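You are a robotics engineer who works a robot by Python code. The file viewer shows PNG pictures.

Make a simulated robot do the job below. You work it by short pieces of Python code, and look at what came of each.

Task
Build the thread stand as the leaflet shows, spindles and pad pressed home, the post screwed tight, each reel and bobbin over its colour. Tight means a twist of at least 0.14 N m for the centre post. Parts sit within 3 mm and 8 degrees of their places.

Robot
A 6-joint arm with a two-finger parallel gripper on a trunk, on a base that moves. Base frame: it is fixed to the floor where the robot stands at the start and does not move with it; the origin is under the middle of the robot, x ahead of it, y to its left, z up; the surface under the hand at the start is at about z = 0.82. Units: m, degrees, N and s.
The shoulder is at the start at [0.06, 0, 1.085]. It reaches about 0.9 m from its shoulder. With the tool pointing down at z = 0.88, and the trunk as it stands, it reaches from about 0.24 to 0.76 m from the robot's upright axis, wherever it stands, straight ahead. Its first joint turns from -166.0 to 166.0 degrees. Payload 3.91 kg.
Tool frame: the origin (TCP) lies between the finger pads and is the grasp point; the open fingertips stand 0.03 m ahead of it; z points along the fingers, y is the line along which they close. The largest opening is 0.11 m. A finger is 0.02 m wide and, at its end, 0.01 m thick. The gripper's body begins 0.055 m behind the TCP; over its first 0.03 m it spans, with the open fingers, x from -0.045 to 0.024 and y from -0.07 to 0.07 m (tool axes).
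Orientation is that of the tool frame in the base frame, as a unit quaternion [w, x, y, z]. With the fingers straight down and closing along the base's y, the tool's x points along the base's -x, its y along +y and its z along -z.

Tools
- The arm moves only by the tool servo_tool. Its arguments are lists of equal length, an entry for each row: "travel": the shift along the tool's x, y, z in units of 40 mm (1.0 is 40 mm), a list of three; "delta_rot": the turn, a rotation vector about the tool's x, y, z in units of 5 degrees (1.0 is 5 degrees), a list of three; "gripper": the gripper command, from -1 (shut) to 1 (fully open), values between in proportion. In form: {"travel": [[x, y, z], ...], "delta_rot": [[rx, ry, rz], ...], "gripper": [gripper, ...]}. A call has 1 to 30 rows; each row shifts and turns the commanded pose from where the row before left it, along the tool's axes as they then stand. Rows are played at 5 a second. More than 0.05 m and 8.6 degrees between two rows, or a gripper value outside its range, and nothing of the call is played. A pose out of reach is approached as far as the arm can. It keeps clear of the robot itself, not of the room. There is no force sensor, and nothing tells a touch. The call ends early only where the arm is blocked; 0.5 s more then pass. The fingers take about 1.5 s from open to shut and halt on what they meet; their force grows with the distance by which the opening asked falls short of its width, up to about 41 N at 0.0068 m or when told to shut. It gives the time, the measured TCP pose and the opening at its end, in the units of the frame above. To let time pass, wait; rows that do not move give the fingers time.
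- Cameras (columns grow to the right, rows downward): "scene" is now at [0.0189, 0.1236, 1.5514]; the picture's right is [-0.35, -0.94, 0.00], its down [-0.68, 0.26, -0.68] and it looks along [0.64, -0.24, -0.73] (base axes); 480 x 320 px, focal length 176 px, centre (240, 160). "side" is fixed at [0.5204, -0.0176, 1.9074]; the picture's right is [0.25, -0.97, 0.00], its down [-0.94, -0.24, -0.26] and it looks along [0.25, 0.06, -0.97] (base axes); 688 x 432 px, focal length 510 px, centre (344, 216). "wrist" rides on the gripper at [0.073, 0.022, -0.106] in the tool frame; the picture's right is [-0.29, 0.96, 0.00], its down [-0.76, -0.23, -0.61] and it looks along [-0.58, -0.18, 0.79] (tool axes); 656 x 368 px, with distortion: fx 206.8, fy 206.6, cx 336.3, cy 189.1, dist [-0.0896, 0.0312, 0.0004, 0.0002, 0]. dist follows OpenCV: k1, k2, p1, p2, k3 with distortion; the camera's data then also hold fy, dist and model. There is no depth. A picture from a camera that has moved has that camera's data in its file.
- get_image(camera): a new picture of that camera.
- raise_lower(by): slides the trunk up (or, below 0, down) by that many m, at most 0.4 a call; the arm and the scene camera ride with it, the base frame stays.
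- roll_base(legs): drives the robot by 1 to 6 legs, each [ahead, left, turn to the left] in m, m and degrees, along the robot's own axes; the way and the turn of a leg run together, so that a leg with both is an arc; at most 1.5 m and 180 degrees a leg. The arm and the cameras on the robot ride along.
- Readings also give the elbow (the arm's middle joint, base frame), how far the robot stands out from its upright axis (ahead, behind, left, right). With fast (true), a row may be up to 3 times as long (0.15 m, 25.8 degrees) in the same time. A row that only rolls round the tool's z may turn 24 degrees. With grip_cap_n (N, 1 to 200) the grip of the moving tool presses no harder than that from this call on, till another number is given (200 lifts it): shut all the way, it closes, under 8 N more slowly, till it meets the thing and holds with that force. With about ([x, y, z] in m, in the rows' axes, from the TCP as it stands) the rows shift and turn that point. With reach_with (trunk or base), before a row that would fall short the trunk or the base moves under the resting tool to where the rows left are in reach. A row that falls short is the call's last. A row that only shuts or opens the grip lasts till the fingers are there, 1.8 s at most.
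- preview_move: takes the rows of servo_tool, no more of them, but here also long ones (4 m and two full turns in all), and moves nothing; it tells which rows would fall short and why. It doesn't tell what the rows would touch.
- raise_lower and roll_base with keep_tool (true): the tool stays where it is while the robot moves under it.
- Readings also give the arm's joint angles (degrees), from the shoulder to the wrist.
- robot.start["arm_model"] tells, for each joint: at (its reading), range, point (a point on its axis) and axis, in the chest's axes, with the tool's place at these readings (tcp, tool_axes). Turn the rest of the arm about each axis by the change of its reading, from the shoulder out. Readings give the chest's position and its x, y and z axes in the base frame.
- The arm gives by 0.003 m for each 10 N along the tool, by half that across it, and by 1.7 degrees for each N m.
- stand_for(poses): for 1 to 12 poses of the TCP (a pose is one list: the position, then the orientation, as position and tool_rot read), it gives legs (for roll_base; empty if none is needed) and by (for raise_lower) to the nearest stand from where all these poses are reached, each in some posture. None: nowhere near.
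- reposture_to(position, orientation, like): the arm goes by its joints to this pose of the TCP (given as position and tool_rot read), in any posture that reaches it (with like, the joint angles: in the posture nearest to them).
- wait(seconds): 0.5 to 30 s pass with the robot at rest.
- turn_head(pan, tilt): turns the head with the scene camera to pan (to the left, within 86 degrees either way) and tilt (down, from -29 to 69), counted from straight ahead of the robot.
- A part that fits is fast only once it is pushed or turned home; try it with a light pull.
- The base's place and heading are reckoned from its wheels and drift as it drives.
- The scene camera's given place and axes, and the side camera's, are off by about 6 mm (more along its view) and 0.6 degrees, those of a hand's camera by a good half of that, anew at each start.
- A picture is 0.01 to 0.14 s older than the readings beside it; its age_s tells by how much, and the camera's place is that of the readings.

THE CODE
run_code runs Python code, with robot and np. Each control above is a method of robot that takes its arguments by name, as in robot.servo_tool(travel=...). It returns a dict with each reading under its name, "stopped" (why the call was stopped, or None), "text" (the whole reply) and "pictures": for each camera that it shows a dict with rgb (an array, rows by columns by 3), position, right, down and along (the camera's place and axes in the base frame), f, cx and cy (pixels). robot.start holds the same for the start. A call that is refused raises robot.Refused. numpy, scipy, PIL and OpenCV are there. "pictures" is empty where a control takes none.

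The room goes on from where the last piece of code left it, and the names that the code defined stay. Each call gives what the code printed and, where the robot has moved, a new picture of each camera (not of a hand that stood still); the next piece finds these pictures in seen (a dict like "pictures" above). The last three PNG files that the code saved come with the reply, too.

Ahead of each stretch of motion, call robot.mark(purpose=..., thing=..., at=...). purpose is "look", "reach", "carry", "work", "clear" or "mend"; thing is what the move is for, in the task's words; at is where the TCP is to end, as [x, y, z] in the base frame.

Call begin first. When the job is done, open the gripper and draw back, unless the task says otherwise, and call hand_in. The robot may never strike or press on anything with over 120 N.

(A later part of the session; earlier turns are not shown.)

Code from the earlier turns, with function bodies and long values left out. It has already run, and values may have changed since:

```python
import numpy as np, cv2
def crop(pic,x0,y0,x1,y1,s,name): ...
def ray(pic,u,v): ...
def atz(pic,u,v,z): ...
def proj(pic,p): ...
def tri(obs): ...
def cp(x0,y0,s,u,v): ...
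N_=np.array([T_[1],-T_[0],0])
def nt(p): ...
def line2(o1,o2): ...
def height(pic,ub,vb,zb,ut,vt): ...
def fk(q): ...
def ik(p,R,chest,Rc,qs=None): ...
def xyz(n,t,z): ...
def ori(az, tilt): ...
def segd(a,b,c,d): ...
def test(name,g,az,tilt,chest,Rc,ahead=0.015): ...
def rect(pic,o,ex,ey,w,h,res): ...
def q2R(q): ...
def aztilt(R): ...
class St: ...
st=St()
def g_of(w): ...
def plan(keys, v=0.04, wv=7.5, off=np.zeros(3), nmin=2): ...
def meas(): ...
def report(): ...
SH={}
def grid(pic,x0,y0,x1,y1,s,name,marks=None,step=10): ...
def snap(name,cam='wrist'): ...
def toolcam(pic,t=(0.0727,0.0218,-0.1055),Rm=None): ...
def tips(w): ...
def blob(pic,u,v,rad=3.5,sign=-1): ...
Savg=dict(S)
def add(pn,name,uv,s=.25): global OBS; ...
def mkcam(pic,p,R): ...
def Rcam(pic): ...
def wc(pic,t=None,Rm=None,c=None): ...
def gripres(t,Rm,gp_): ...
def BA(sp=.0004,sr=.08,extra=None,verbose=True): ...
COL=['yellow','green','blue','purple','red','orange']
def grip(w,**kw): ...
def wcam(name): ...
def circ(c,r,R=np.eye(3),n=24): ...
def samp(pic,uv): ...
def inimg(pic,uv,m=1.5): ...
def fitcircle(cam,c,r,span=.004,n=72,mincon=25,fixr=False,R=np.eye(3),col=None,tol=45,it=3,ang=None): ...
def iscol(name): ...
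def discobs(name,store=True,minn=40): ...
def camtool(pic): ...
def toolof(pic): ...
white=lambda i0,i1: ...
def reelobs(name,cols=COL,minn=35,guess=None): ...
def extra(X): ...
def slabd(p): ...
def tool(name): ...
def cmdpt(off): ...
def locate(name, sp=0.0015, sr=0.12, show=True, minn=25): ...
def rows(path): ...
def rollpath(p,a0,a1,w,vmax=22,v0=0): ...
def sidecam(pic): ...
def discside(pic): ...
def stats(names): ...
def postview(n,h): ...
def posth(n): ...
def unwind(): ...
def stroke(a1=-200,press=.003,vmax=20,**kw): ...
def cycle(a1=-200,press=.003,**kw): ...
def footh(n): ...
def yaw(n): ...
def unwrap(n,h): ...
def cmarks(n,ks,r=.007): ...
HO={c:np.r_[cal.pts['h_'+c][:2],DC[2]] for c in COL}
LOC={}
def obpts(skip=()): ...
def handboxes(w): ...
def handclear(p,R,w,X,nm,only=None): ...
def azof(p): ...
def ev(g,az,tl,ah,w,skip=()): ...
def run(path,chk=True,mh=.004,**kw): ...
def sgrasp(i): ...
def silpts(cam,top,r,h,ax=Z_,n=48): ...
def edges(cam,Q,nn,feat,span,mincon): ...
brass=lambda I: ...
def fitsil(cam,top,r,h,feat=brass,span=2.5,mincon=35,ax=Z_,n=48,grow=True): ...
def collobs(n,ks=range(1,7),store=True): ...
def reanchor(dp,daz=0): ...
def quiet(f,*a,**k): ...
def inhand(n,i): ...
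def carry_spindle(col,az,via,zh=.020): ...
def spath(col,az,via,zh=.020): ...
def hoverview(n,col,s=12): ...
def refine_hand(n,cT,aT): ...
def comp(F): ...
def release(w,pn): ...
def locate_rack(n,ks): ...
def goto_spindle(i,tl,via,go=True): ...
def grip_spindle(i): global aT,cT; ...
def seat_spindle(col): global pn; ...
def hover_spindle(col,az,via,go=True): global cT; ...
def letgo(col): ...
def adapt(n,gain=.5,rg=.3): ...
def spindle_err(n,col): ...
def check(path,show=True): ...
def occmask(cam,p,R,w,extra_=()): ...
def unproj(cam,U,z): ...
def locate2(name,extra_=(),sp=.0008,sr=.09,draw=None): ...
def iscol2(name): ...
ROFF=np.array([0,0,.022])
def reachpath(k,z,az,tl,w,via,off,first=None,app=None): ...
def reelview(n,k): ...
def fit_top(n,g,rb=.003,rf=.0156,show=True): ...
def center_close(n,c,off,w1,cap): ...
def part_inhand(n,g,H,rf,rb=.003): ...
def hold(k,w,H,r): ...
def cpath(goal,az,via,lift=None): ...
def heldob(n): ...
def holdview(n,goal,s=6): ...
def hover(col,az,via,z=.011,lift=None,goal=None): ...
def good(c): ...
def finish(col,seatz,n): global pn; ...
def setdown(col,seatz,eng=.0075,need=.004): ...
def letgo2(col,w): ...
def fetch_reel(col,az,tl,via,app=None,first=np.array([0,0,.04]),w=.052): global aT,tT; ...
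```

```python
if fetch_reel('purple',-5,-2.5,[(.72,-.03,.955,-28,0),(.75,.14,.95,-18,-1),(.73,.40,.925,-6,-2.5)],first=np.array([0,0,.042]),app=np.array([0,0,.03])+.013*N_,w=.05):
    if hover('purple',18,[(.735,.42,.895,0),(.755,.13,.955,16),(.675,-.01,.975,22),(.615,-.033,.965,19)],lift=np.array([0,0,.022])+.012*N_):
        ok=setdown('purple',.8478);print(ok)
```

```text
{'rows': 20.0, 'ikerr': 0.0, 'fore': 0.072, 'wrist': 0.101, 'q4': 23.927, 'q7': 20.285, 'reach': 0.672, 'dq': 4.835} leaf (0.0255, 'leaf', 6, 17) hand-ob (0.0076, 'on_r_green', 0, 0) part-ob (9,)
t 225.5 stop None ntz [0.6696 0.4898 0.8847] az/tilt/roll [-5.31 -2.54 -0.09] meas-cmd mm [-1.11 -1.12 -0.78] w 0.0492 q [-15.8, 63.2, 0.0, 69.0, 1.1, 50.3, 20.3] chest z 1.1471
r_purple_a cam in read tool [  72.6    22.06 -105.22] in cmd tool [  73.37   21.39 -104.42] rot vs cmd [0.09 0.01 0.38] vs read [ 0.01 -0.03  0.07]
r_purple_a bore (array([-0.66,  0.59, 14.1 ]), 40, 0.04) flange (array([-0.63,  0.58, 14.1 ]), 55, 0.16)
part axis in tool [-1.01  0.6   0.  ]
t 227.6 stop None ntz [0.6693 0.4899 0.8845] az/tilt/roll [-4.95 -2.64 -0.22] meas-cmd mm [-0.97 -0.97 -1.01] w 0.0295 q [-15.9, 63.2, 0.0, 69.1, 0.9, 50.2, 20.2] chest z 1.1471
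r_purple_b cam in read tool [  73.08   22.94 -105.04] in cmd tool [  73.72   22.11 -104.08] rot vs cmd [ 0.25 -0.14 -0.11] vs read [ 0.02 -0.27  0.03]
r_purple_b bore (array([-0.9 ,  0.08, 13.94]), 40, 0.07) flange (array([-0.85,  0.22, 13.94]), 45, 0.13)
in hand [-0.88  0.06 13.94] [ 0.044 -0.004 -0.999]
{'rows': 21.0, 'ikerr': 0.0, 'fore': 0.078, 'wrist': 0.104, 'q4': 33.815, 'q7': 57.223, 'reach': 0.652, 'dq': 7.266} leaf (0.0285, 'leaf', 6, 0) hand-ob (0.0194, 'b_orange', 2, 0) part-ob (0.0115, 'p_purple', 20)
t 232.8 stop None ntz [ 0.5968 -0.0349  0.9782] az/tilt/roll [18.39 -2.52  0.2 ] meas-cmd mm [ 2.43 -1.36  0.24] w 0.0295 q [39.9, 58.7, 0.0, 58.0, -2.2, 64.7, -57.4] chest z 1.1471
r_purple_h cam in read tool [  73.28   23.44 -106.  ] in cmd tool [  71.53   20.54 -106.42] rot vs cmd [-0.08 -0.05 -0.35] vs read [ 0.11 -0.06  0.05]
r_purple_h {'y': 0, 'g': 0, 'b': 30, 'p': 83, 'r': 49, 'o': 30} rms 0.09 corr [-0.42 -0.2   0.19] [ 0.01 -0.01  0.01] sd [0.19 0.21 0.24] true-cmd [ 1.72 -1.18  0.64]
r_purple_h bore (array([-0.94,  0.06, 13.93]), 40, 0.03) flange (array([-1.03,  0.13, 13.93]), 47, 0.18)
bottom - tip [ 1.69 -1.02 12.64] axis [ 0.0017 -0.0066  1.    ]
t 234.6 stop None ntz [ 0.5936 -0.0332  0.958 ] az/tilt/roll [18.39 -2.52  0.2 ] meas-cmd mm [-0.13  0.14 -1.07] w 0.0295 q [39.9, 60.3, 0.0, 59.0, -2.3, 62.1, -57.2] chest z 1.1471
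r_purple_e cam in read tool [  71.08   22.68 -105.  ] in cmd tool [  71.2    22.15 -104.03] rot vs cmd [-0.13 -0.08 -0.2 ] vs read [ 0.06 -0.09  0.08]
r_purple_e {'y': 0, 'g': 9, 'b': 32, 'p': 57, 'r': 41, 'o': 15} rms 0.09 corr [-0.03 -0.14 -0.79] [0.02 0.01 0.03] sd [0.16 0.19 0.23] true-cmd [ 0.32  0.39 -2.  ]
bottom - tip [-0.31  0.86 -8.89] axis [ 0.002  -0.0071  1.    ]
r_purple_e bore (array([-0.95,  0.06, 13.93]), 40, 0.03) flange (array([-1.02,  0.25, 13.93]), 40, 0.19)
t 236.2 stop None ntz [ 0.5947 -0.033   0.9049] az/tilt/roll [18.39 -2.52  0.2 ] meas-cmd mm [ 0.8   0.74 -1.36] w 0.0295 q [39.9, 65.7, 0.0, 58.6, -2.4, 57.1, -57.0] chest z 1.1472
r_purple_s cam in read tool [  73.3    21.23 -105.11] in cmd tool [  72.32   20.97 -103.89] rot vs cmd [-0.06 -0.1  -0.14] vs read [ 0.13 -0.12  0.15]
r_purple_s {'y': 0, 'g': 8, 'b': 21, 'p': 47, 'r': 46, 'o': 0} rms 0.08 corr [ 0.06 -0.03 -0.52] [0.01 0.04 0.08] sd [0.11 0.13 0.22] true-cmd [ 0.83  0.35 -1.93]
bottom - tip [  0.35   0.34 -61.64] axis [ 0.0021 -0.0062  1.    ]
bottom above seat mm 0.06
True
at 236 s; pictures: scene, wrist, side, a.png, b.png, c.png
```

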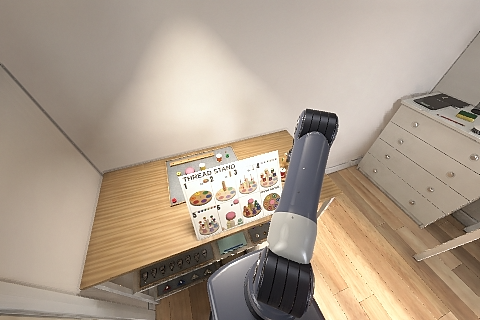

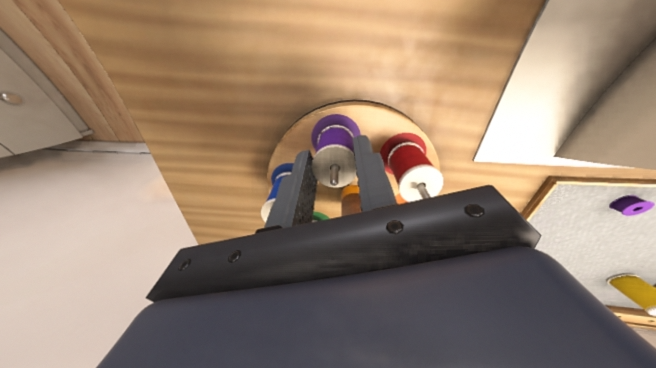

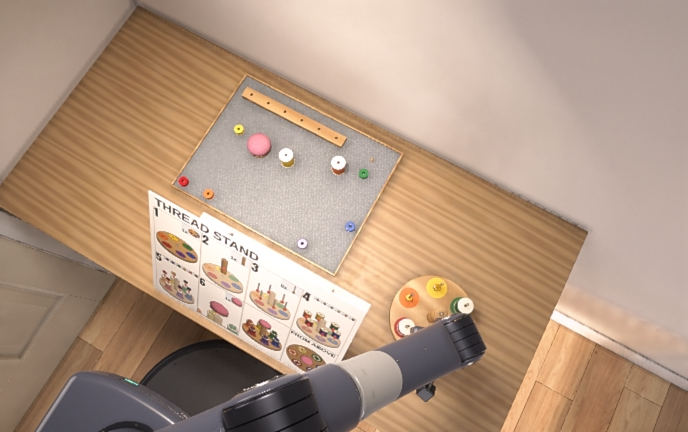

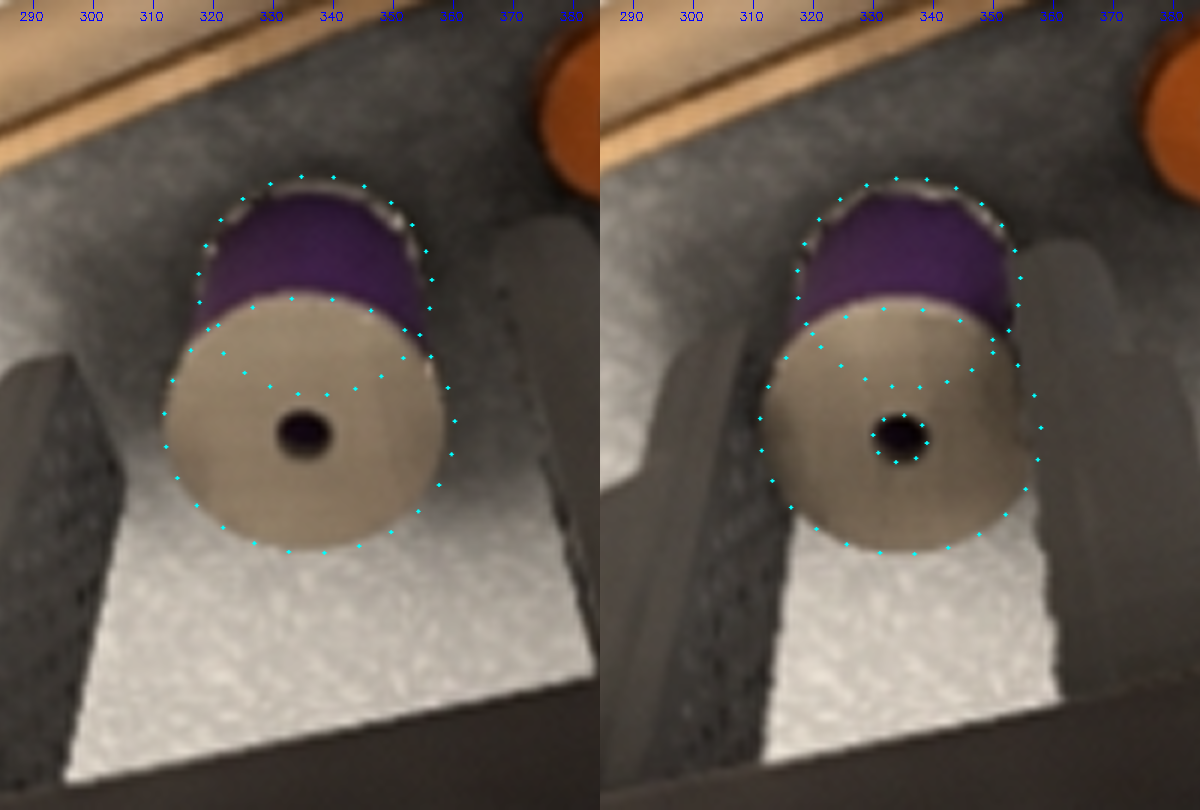

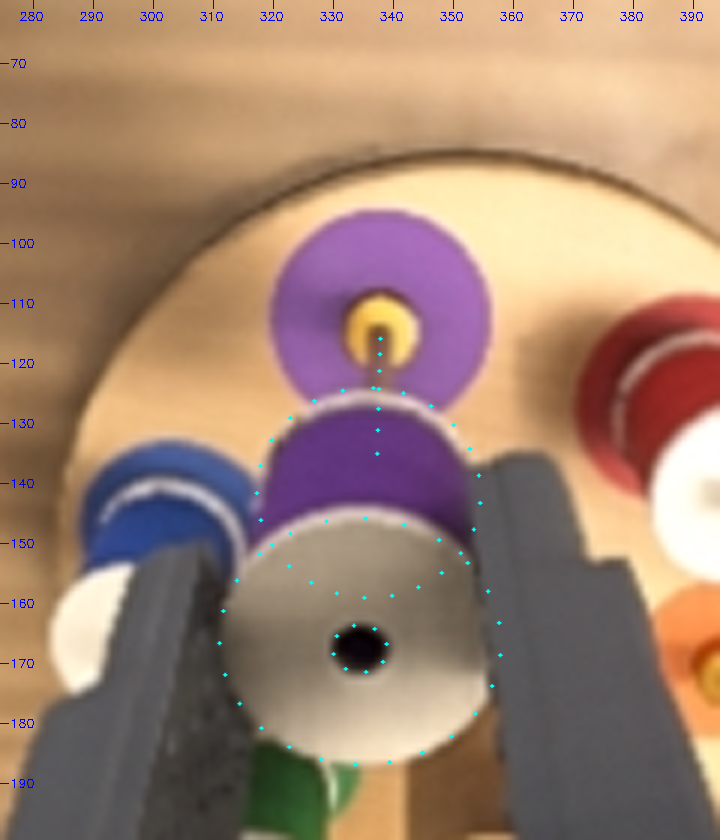

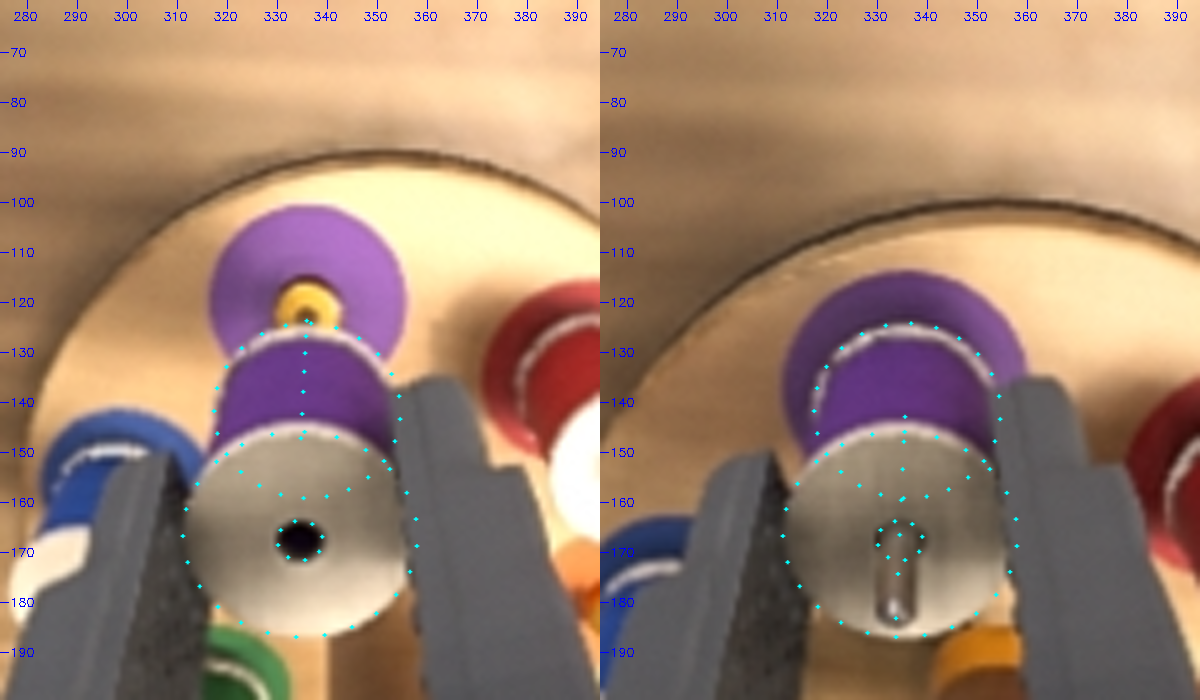

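```python
letgo2('purple',.045)
print(*ev(np.r_[HO['yellow'][:2],.8825],10,0,.022,.046))
if fetch_reel('yellow',22,0,[(.618,-.033,.975,19,-2),(.715,.02,.982,22,0),(.785,.25,.945,22,0)],first=np.array([0,0,.045]),w=.049):
    if hover('yellow',8,[(.785,.30,.915,18),(.735,.08,.937,10)]):
        ok=setdown('yellow',.8478);print(ok)
```

```text
t 236.9 stop None ntz [ 0.5946 -0.0331  0.9051] az/tilt/roll [18.39 -2.52  0.2 ] meas-cmd mm [ 0.63  0.6  -1.16] w 0.0454 q [39.9, 65.7, 0.0, 58.5, -2.4, 57.2, -57.1] chest z 1.1472
az   10 tl   0 e 0.0 q4  35 q5    0 q7  -41 reach 0.650 fore 0.084 wrist 0.167 leaf 0.102 (0.0112, 'on_r_green', 0)
{'rows': 20.0, 'ikerr': 0.0, 'fore': 0.086, 'wrist': 0.138, 'q4': 29.933, 'q7': 56.98, 'reach': 0.661, 'dq': 5.822} leaf (0.063, 'leaf', 5, 2) hand-ob (0.0073, 'on_r_purple', 2, 0) part-ob (9,)
t 242.1 stop None ntz [0.8098 0.4248 0.8843] az/tilt/roll [21.84  0.    0.  ] meas-cmd mm [-1.02  1.68 -1.2 ] w 0.049 q [-7.2, 80.1, 0.0, 30.8, 0.0, 69.0, -14.6] chest z 1.1478
r_yellow_a cam in read tool [  71.21   21.52 -106.  ] in cmd tool [  71.47   23.66 -104.8 ] rot vs cmd [ 0.11 -0.08  0.22] vs read [ 0.11 -0.08  0.06]
r_yellow_a bore (array([ 1.27, -1.68, 14.01]), 38, 0.18) flange (array([ 1.17, -1.77, 14.01]), 60, 0.09)
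part axis in tool [ 1.28 -1.67  0.  ]
t 244.1 stop None ntz [0.8115 0.4234 0.8849] az/tilt/roll [21.84 -0.22  0.13] meas-cmd mm [ 1.33  1.1  -0.6 ] w 0.0303 q [-7.0, 80.3, 0.0, 30.4, 0.1, 69.4, -14.9] chest z 1.1479
r_yellow_b cam in read tool [  72.94   21.63 -104.77] in cmd tool [  70.85   22.05 -104.5 ] rot vs cmd [-0.11  0.16  0.26] vs read [ 0.02 -0.06  0.15]
r_yellow_b bore (array([ 0.11,  0.09, 14.19]), 33, 0.15) flange (array([ 0.08,  0.21, 14.19]), 48, 0.23)
in hand [ 0.1   0.06 14.19] [ 0.003  0.002 -1.   ]
{'rows': 15.0, 'ikerr': 0.0, 'fore': 0.093, 'wrist': 0.158, 'q4': 31.029, 'q7': 39.447, 'reach': 0.659, 'dq': 3.908} leaf (0.0492, 'leaf', 6, 11) hand-ob (0.0199, 'pad', 2, 0) part-ob (0.0115, 'p_yellow', 14)
t 248.3 stop None ntz [0.714  0.0044 0.9776] az/tilt/roll [ 7.96 -0.12  0.11] meas-cmd mm [ 1.62 -0.66 -0.59] w 0.0303 q [31.2, 70.5, 0.0, 34.2, -0.1, 75.5, -39.2] chest z 1.1479
r_yellow_h cam in read tool [  72.84   22.21 -104.3 ] in cmd tool [  71.09   21.19 -103.91] rot vs cmd [-0.02  0.14  0.11] vs read [0.09 0.02 0.07]
r_yellow_h {'y': 84, 'g': 38, 'b': 47, 'p': 28, 'r': 37, 'o': 104} rms 0.13 corr [-0.11 -0.33 -0.25] [-0.02  0.07  0.06] sd [0.26 0.22 0.19] true-cmd [ 1.44 -0.95 -1.23]
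r_yellow_h bore (array([ 0.09,  0.07, 14.19]), 40, 0.04) flange (array([ 0.15,  0.23, 14.19]), 43, 0.16)
bottom - tip [ 1.24 -0.94 10.77] axis [-0.0002  0.0015  1.    ]
t 249.8 stop None ntz [0.7118 0.0059 0.9585] az/tilt/roll [ 7.96 -0.24  0.1 ] meas-cmd mm [-0.19  0.53 -1.24] w 0.0303 q [31.2, 71.4, 0.0, 35.6, -0.1, 73.2, -39.2] chest z 1.148
r_yellow_e cam in read tool [  72.78   21.53 -106.26] in cmd tool [  72.44   21.94 -105.36] rot vs cmd [-0.04  0.18  0.19] vs read [ 0.06 -0.06  0.15]
r_yellow_e {'y': 72, 'g': 33, 'b': 41, 'p': 26, 'r': 38, 'o': 66} rms 0.12 corr [0.12 0.02 0.64] [0.01 0.02 0.09] sd [0.19 0.19 0.22] true-cmd [-0.05  0.36 -0.32]
bottom - tip [-0.62  0.73 -6.76] axis [0.0005 0.0008 1.    ]
r_yellow_e bore (array([ 0.11,  0.06, 14.19]), 40, 0.04) flange (array([ 0.21,  0.21, 14.19]), 42, 0.12)
t 251.4 stop None ntz [0.7124 0.0051 0.905 ] az/tilt/roll [ 7.96 -0.24  0.1 ] meas-cmd mm [0.02 0.1  0.2 ] w 0.0303 q [31.2, 76.7, 0.0, 34.6, -0.1, 69.0, -39.2] chest z 1.148
r_yellow_s cam in read tool [  72.76   23.14 -105.46] in cmd tool [  72.28   23.09 -106.  ] rot vs cmd [0.   0.25 0.2 ] vs read [0.1  0.02 0.17]
r_yellow_s {'y': 44, 'g': 24, 'b': 30, 'p': 0, 'r': 14, 'o': 79} rms 0.11 corr [ 0.72 -0.38  0.04] [-0.04  0.01  0.15] sd [0.11 0.12 0.2 ] true-cmd [0.65 0.02 0.23]
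bottom - tip [  0.38  -0.04 -61.15] axis [0.0007 0.002  1.    ]
bottom above seat mm 0.55
True
at 251 s; pictures: scene, wrist, side, a.png, b.png, c.png
```

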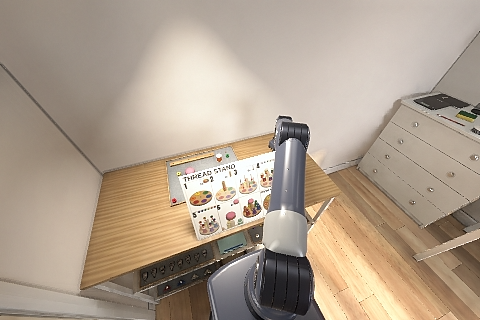

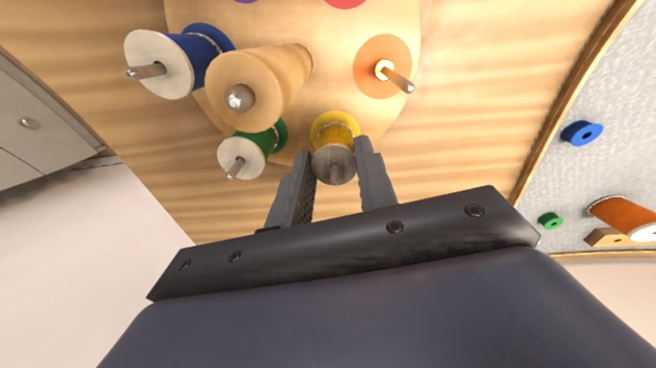

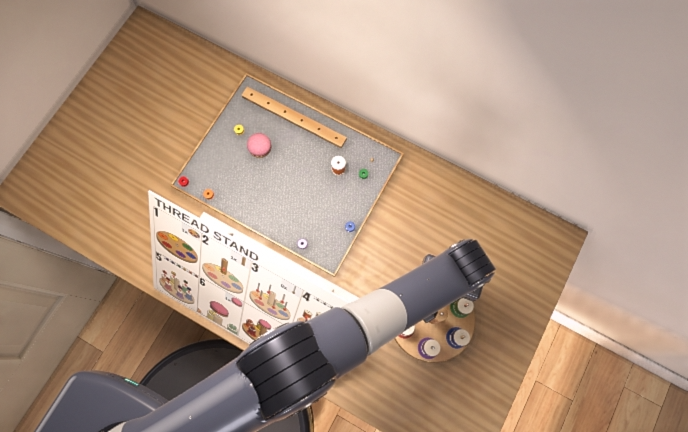

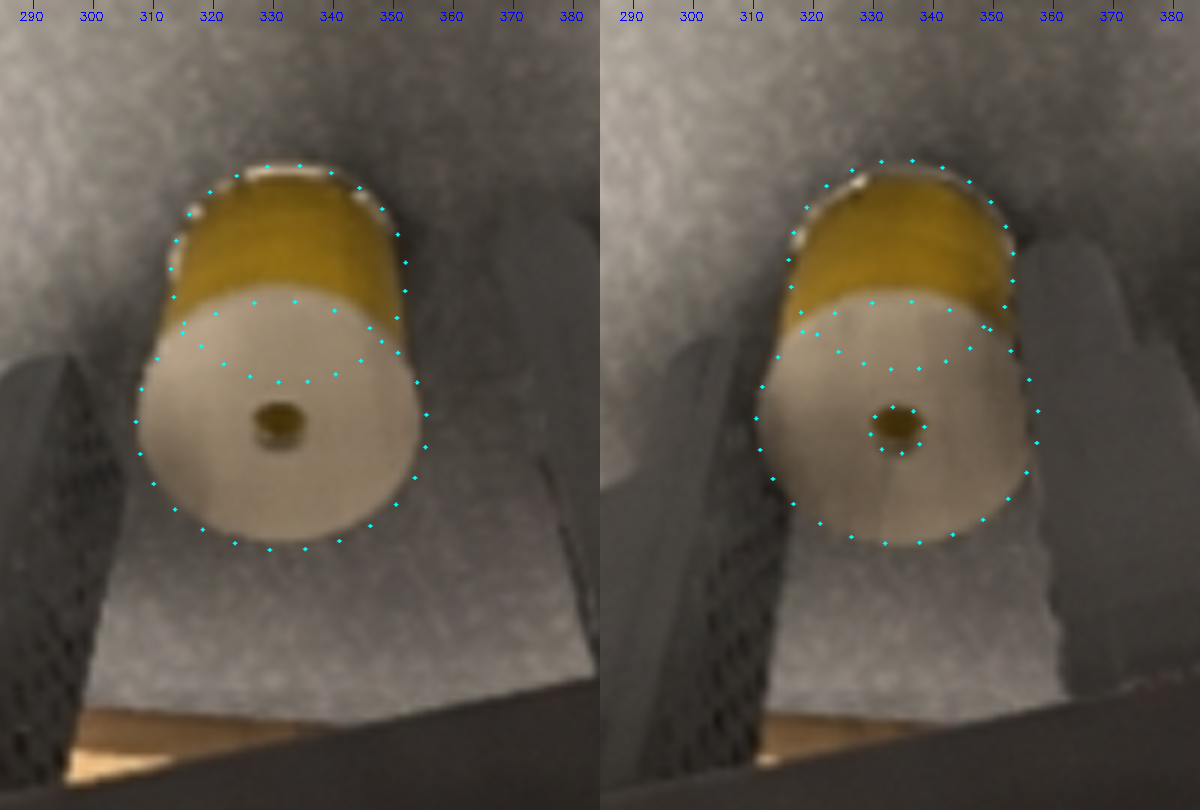

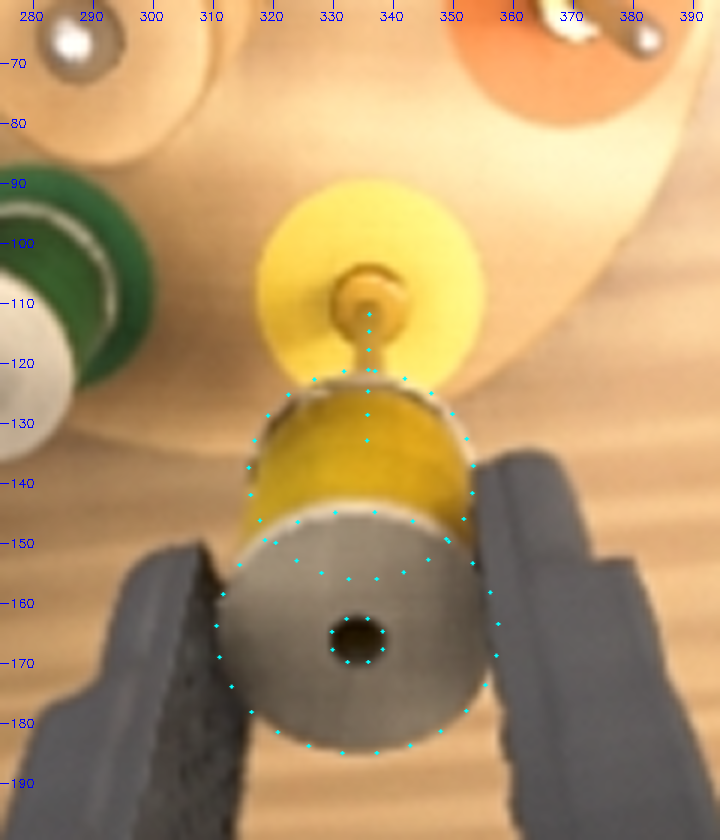

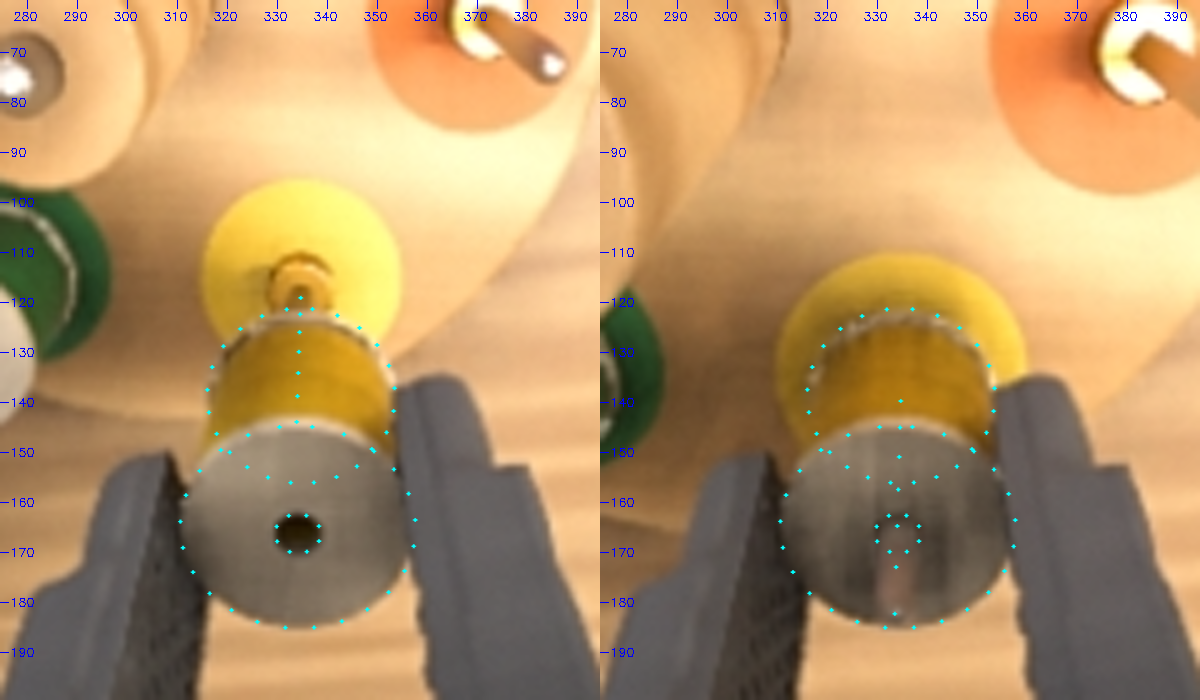

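```python
letgo2('yellow',.045)
print(*ev(np.r_[HO['orange'][:2],.8825],68,6.5,.022,.045))
if fetch_reel('orange',5,6.5,[(.745,.05,.95,7,1),(.825,.24,.93,5,5)],first=np.array([0,0,.042]),w=.05):
    if hover('orange',68,[(.80,.23,.91,25),(.715,.09,.937,58)]):
        ok=setdown('orange',.8478);print(ok)
```

```text
t 252.2 stop None ntz [0.7119 0.0053 0.904 ] az/tilt/roll [ 7.96 -0.24  0.1 ] meas-cmd mm [-0.44  0.29 -0.8 ] w 0.0453 q [31.2, 76.8, 0.0, 34.5, -0.1, 69.0, -39.2] chest z 1.1479
az   68 tl   6 e 0.0 q4  55 q5    7 q7 -105 reach 0.593 fore 0.082 wrist 0.113 leaf 0.065 (0.0107, 'on_r_yellow', 0)
{'rows': 14.0, 'ikerr': 0.0, 'fore': 0.079, 'wrist': 0.167, 'q4': 24.89, 'q7': 39.208, 'reach': 0.671, 'dq': 3.649} leaf (0.063, 'leaf', 6, 3) hand-ob (0.0076, 'on_r_yellow', 2, 0) part-ob (9,)
t 255.5 stop None ntz [0.8476 0.3158 0.8846] az/tilt/roll [ 5.07  6.33 -0.06] meas-cmd mm [ 0.17  1.85 -0.76] w 0.0501 q [2.4, 82.7, 0.0, 25.7, 0.9, 65.3, -7.9] chest z 1.1466
r_orange_a cam in read tool [  72.69   20.33 -103.87] in cmd tool [  72.18   22.15 -103.28] rot vs cmd [ 0.1   0.09 -0.02] vs read [ 0.05 -0.08  0.06]
r_orange_a bore (array([ 0.06, -2.05, 13.69]), 38, 0.21) flange (array([-0.14, -2.1 , 13.71]), 46, 0.18)
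part axis in tool [ 0.99 -2.04  0.  ]
t 258.2 stop None ntz [0.8468 0.3123 0.8853] az/tilt/roll [ 5.07  6.33 -0.06] meas-cmd mm [-1.02 -0.51 -0.01] w 0.0302 q [2.7, 82.5, 0.0, 25.9, 1.0, 65.2, -8.3] chest z 1.1465
r_orange_b cam in read tool [  71.75   21.18 -104.47] in cmd tool [  72.52   20.78 -104.77] rot vs cmd [-0.05  0.05 -0.11] vs read [-0.1  -0.12 -0.05]
r_orange_b bore (array([-1.12, -0.14, 14.76]), 35, 0.18) flange (array([-1.39, -0.02, 14.79]), 16, 0.19)
in hand [-1.12 -0.05 14.76] [-0.111 -0.    -0.994]
{'rows': 13.0, 'ikerr': 0.0, 'fore': 0.085, 'wrist': 0.11, 'q4': 25.812, 'q7': 103.637, 'reach': 0.669, 'dq': 11.178} leaf (0.0288, 'leaf', 5, 11) hand-ob (0.0257, 'b_green', 0, 0) part-ob (0.0115, 'p_orange', 12)
t 261.3 stop None ntz [0.6619 0.0436 0.9776] az/tilt/roll [68.09  6.41  0.22] meas-cmd mm [-3.34 -0.27 -0.94] w 0.0302 q [32.7, 60.0, 0.0, 55.8, 6.9, 65.6, -103.7] chest z 1.148
r_orange_h cam in read tool [  70.55   22.01 -105.55] in cmd tool [  72.     24.49 -104.99] rot vs cmd [-0.03  0.09  0.06] vs read [ 0.2  -0.    0.12]
r_orange_h {'y': 25, 'g': 63, 'b': 0, 'p': 0, 'r': 53, 'o': 68} rms 0.09 corr [ 0.62 -0.29  0.34] [-0.03 -0.01 -0.02] sd [0.22 0.22 0.24] true-cmd [-2.35  0.04 -0.48]
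r_orange_h bore (array([-1.21, -0.05, 14.77]), 40, 0.04) flange (array([-1.42,  0.16, 14.79]), 56, 0.16)
bottom - tip [-2.49 -0.02 11.51] axis [ 0.002  -0.0007  1.    ]
t 262.8 stop None ntz [0.6664 0.0429 0.9602] az/tilt/roll [67.84  6.41  0.24] meas-cmd mm [ 0.24 -1.01  0.28] w 0.0302 q [32.6, 62.3, 0.0, 54.7, 7.0, 64.7, -103.6] chest z 1.1479
r_orange_e cam in read tool [  72.03   22.49 -104.3 ] in cmd tool [  72.59   21.73 -104.87] rot vs cmd [-0.29  0.    0.07] vs read [-0.08 -0.09 -0.12]
r_orange_e {'y': 17, 'g': 65, 'b': 0, 'p': 0, 'r': 56, 'o': 85} rms 0.09 corr [-0.09 -0.05  0.1 ] [-0.05  0.01  0.03] sd [0.19 0.22 0.2 ] true-cmd [-0.03 -0.62  0.05]
bottom - tip [ 0.65 -0.58 -6.57] axis [ 0.0041 -0.0019  1.    ]
r_orange_e bore (array([-1.22, -0.03, 14.77]), 40, 0.04) flange (array([-1.35,  0.28, 14.79]), 54, 0.14)
t 264.2 stop None ntz [0.6649 0.0441 0.9048] az/tilt/roll [67.98  6.36  0.13] meas-cmd mm [-0.97 -0.14  0.01] w 0.0302 q [32.6, 67.5, 0.0, 54.9, 7.3, 59.0, -104.4] chest z 1.148
r_orange_s cam in read tool [  72.81   19.7  -104.57] in cmd tool [  73.03   20.36 -104.85] rot vs cmd [0.08 0.11 0.23] vs read [ 0.2  -0.03  0.2 ]
r_orange_s {'y': 0, 'g': 53, 'b': 0, 'p': 0, 'r': 59, 'o': 56} rms 0.09 corr [ 0.04 -0.18  0.2 ] [-0.04 -0.01  0.04] sd [0.11 0.13 0.18] true-cmd [-0.09 -0.67 -0.08]
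bottom - tip [  0.46  -0.48 -61.83] axis [0.0007 0.0006 1.    ]
bottom above seat mm -0.13
True
at 264 s; pictures: scene, wrist, side, a.png, b.png, c.png
```

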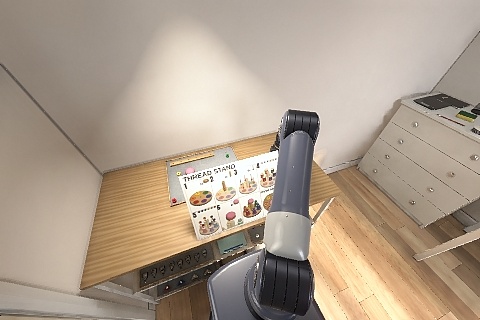

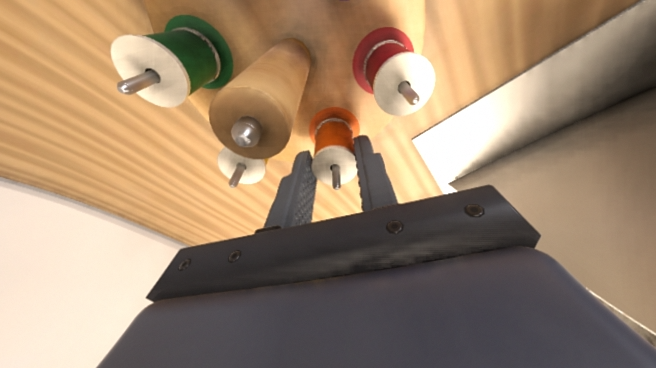

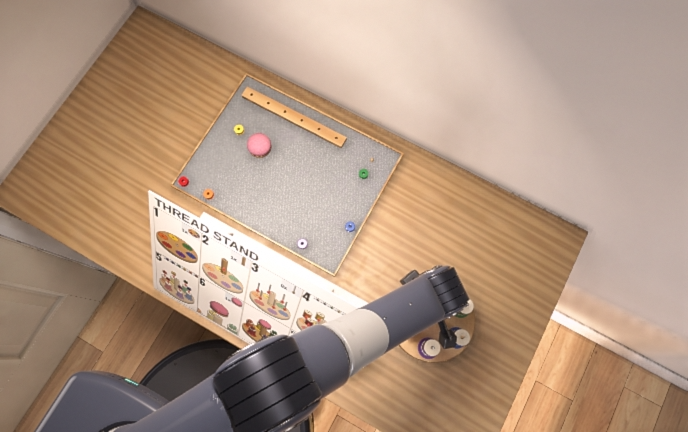

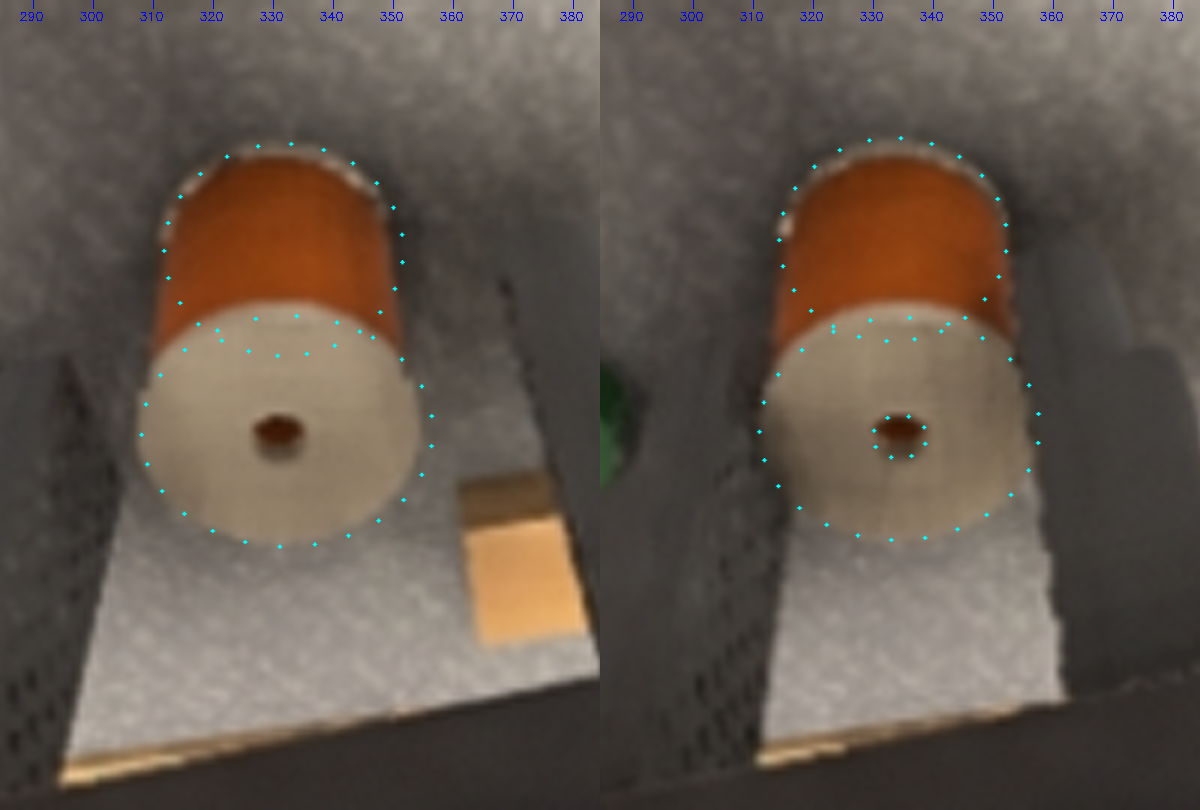

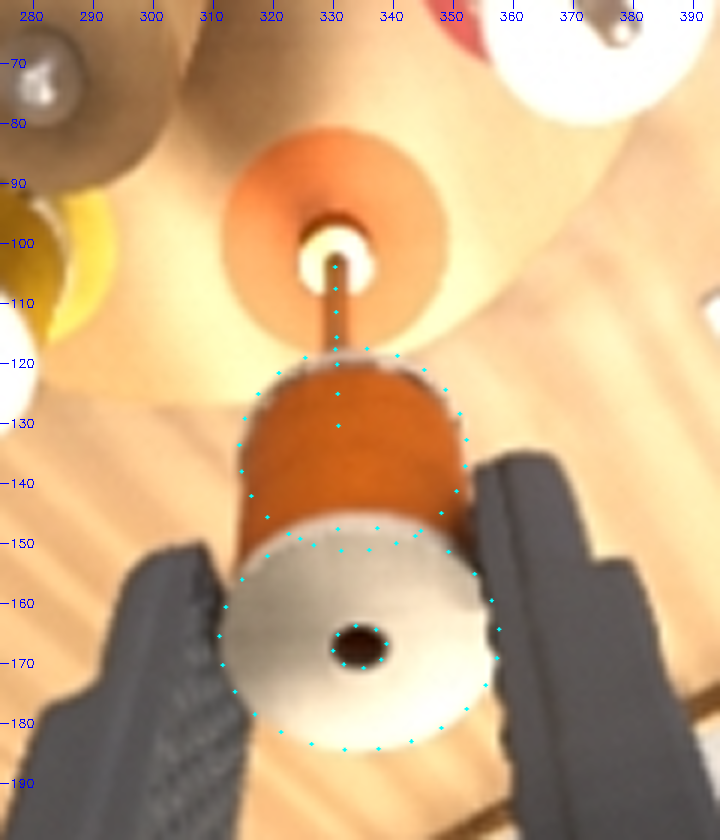

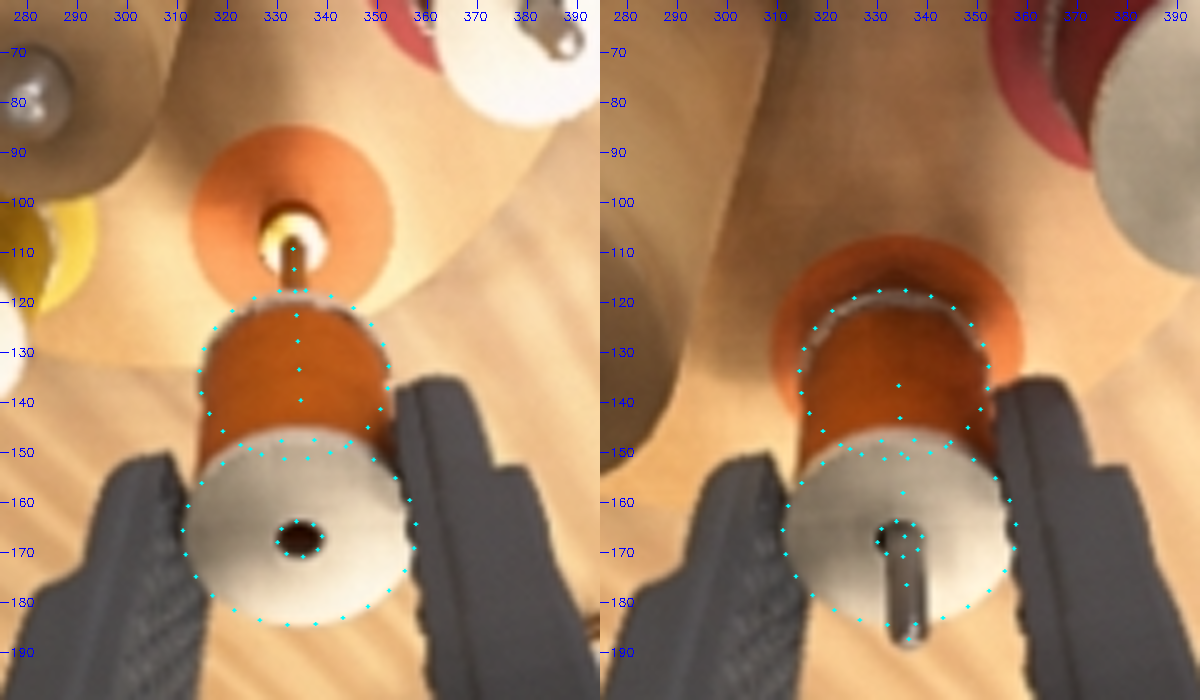

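```python
def bmarks(n): 
    cam=wcam(n);return proj(cam,np.vstack([circ(LOC['b_'+c],.0105,n=16) for c in COL if (LOC['b_'+c]-cam['position'])@cam['along']>.04]))
grid(SH['r_green_a'],300,0,600,150,5,'a.png',bmarks('r_green_a'))
grid(SH['r_purple_a'],280,30,580,200,5,'b.png',bmarks('r_purple_a'))
grid(Savg,165,165,225,210,22,'c.png',step=5)
```

```text
Traceback (most recent call last):
  File "code70", line 6, in <module>
    grid(Savg,165,165,225,210,22,'c.png',step=5)
    ~~~~^^^^^^^^^^^^^^^^^^^^^^^^^^^^^^^^^^^^^^^^
  File "code9", line 14, in grid
    if name: Image.fromarray(im).save(name)
             ~~~~~~~~~~~~~~~^^^^
TypeError: Cannot handle this data type: (1, 1, 3), <f8
at 264 s; pictures: a.png, b.png
```

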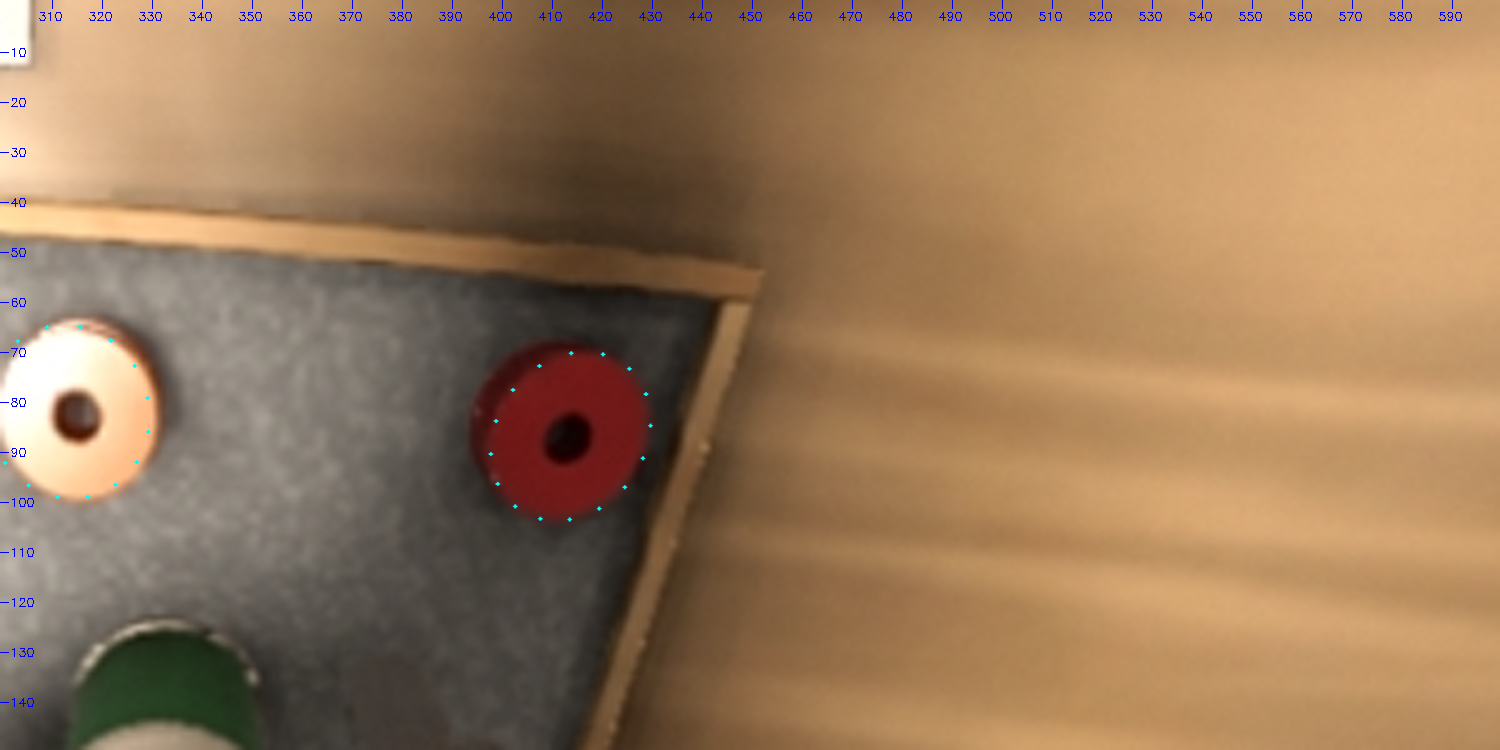

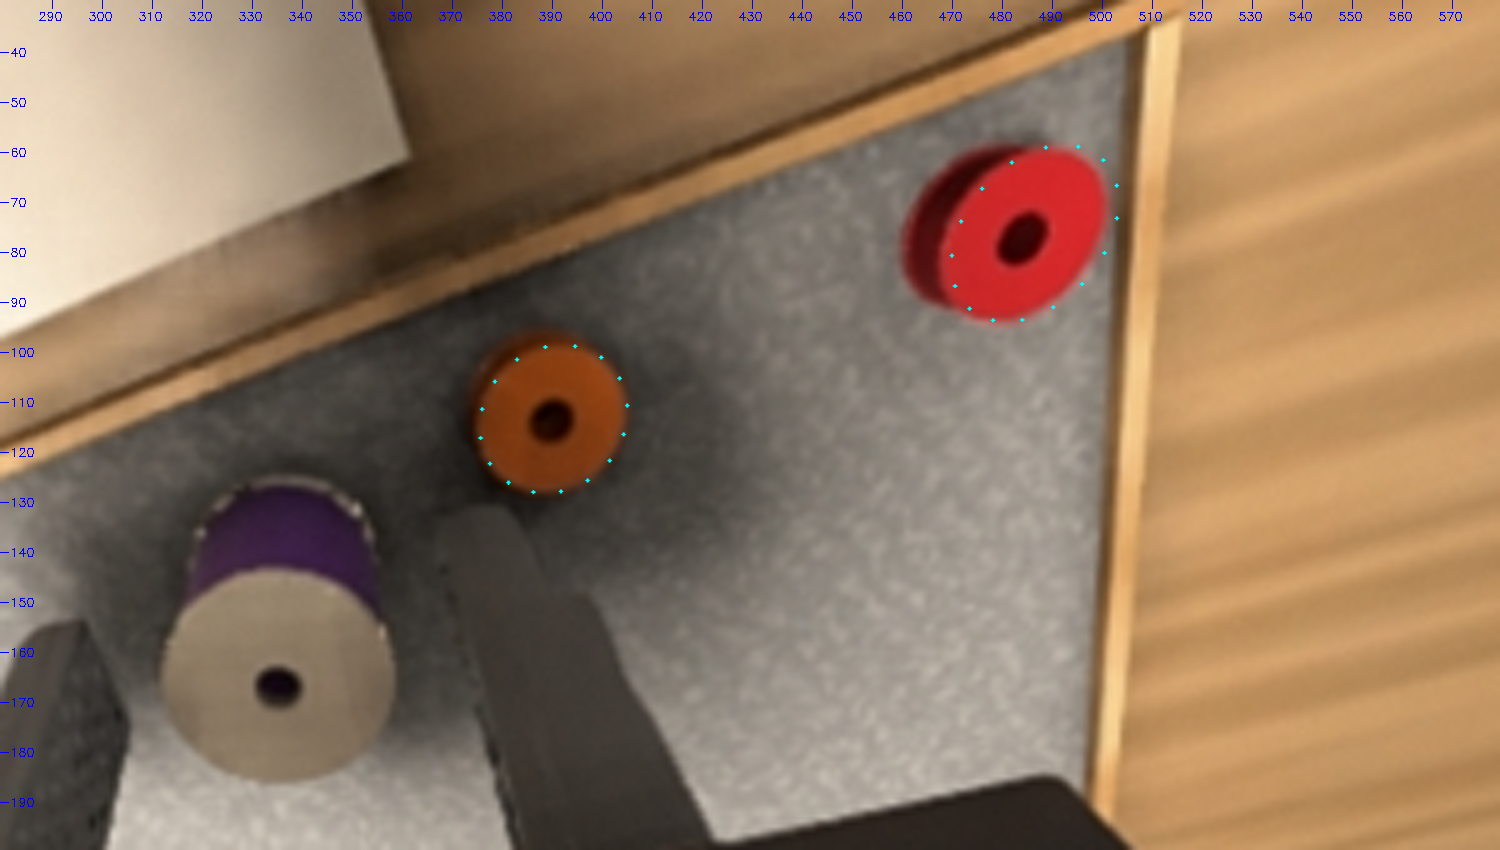

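```python
G,Pu=wcam('r_green_a'),wcam('r_purple_a')
for n,a,b in[('corner',(444.5,59.5),(509.3,36.5)),('red',blob(G,413.2,87.2,8),blob(Pu,484.2,77.3,8)),('orange',blob(G,315.1,82.6,8),blob(Pu,390.2,113.5,7))]:
    p,e=tri([(G,*a),(Pu,*b)]);print(n,nt(p)*1000,np.round(np.array(e)*1000,2))
for z in(.828,.832,.835):
    print(z,'left rim top inner',nt(atz(Pu,503.5,120,z))*1000,'foot',nt(atz(Pu,499.7,120,z))*1000,'near rim inner',nt(atz(G,400,54.3,z))*1000)
Rb=wcam('rb_a');grid(SH['rb_b'],130,30,300,230,6,'a.png')
for nm,k,c in[('r_green_a','b_red',G),('r_purple_a','b_red',Pu),('r_purple_a','b_orange',Pu),('rb_a','b_purple',Rb)]:
    g=LOC[k];d=c['position']-g;a0=np.degrees(np.arctan2(d[1],d[0]))
    o=fitcircle(c,g,.0105,span=.002,ang=(a0+80,a0+280),mincon=20);b=fitcircle(c,o['c'],.003,span=.0018,mincon=15)
    print(nm,k,nt(o['c'])*1000,o['r'],nt(b['c'])*1000,b['r'])
```

```text
corner [640.8795 620.888  831.6562] [0.48 0.48]
red [658.623  603.2732 836.1376] [0.27 0.27]
orange [660.411  536.8409 835.4271] [0.22 0.22]
0.828 left rim top inner [699.7107 622.4903 828.    ] foot [698.624  619.5494 828.    ] near rim inner [640.2266 592.2207 828.    ]
0.832 left rim top inner [697.4639 619.9202 832.    ] foot [696.4041 617.0518 832.    ] near rim inner [640.0412 591.149  832.    ]
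0.835 left rim top inner [695.7789 617.9927 835.    ] foot [694.7391 615.1787 835.    ] near rim inner [639.9021 590.3452 835.    ]
r_green_a b_red [657.7922 602.0709 840.2   ] 0.01032496762889116 [657.7537 601.9011 840.2   ] 0.0030588249229698858
r_purple_a b_red [657.5587 601.004  840.2   ] 0.010259592392425338 [657.5199 600.8685 840.2   ] 0.003101259819327785
r_purple_a b_orange [659.0154 536.095  840.2   ] 0.010435936508281132 [659.0197 536.1321 840.2   ] 0.0030800162540325074
rb_a b_purple [660.2413 298.4382 840.1656] 0.010170479267934856 [660.2442 298.5559 840.1656] 0.003240892656228532
at 264 s; pictures: a.png
```

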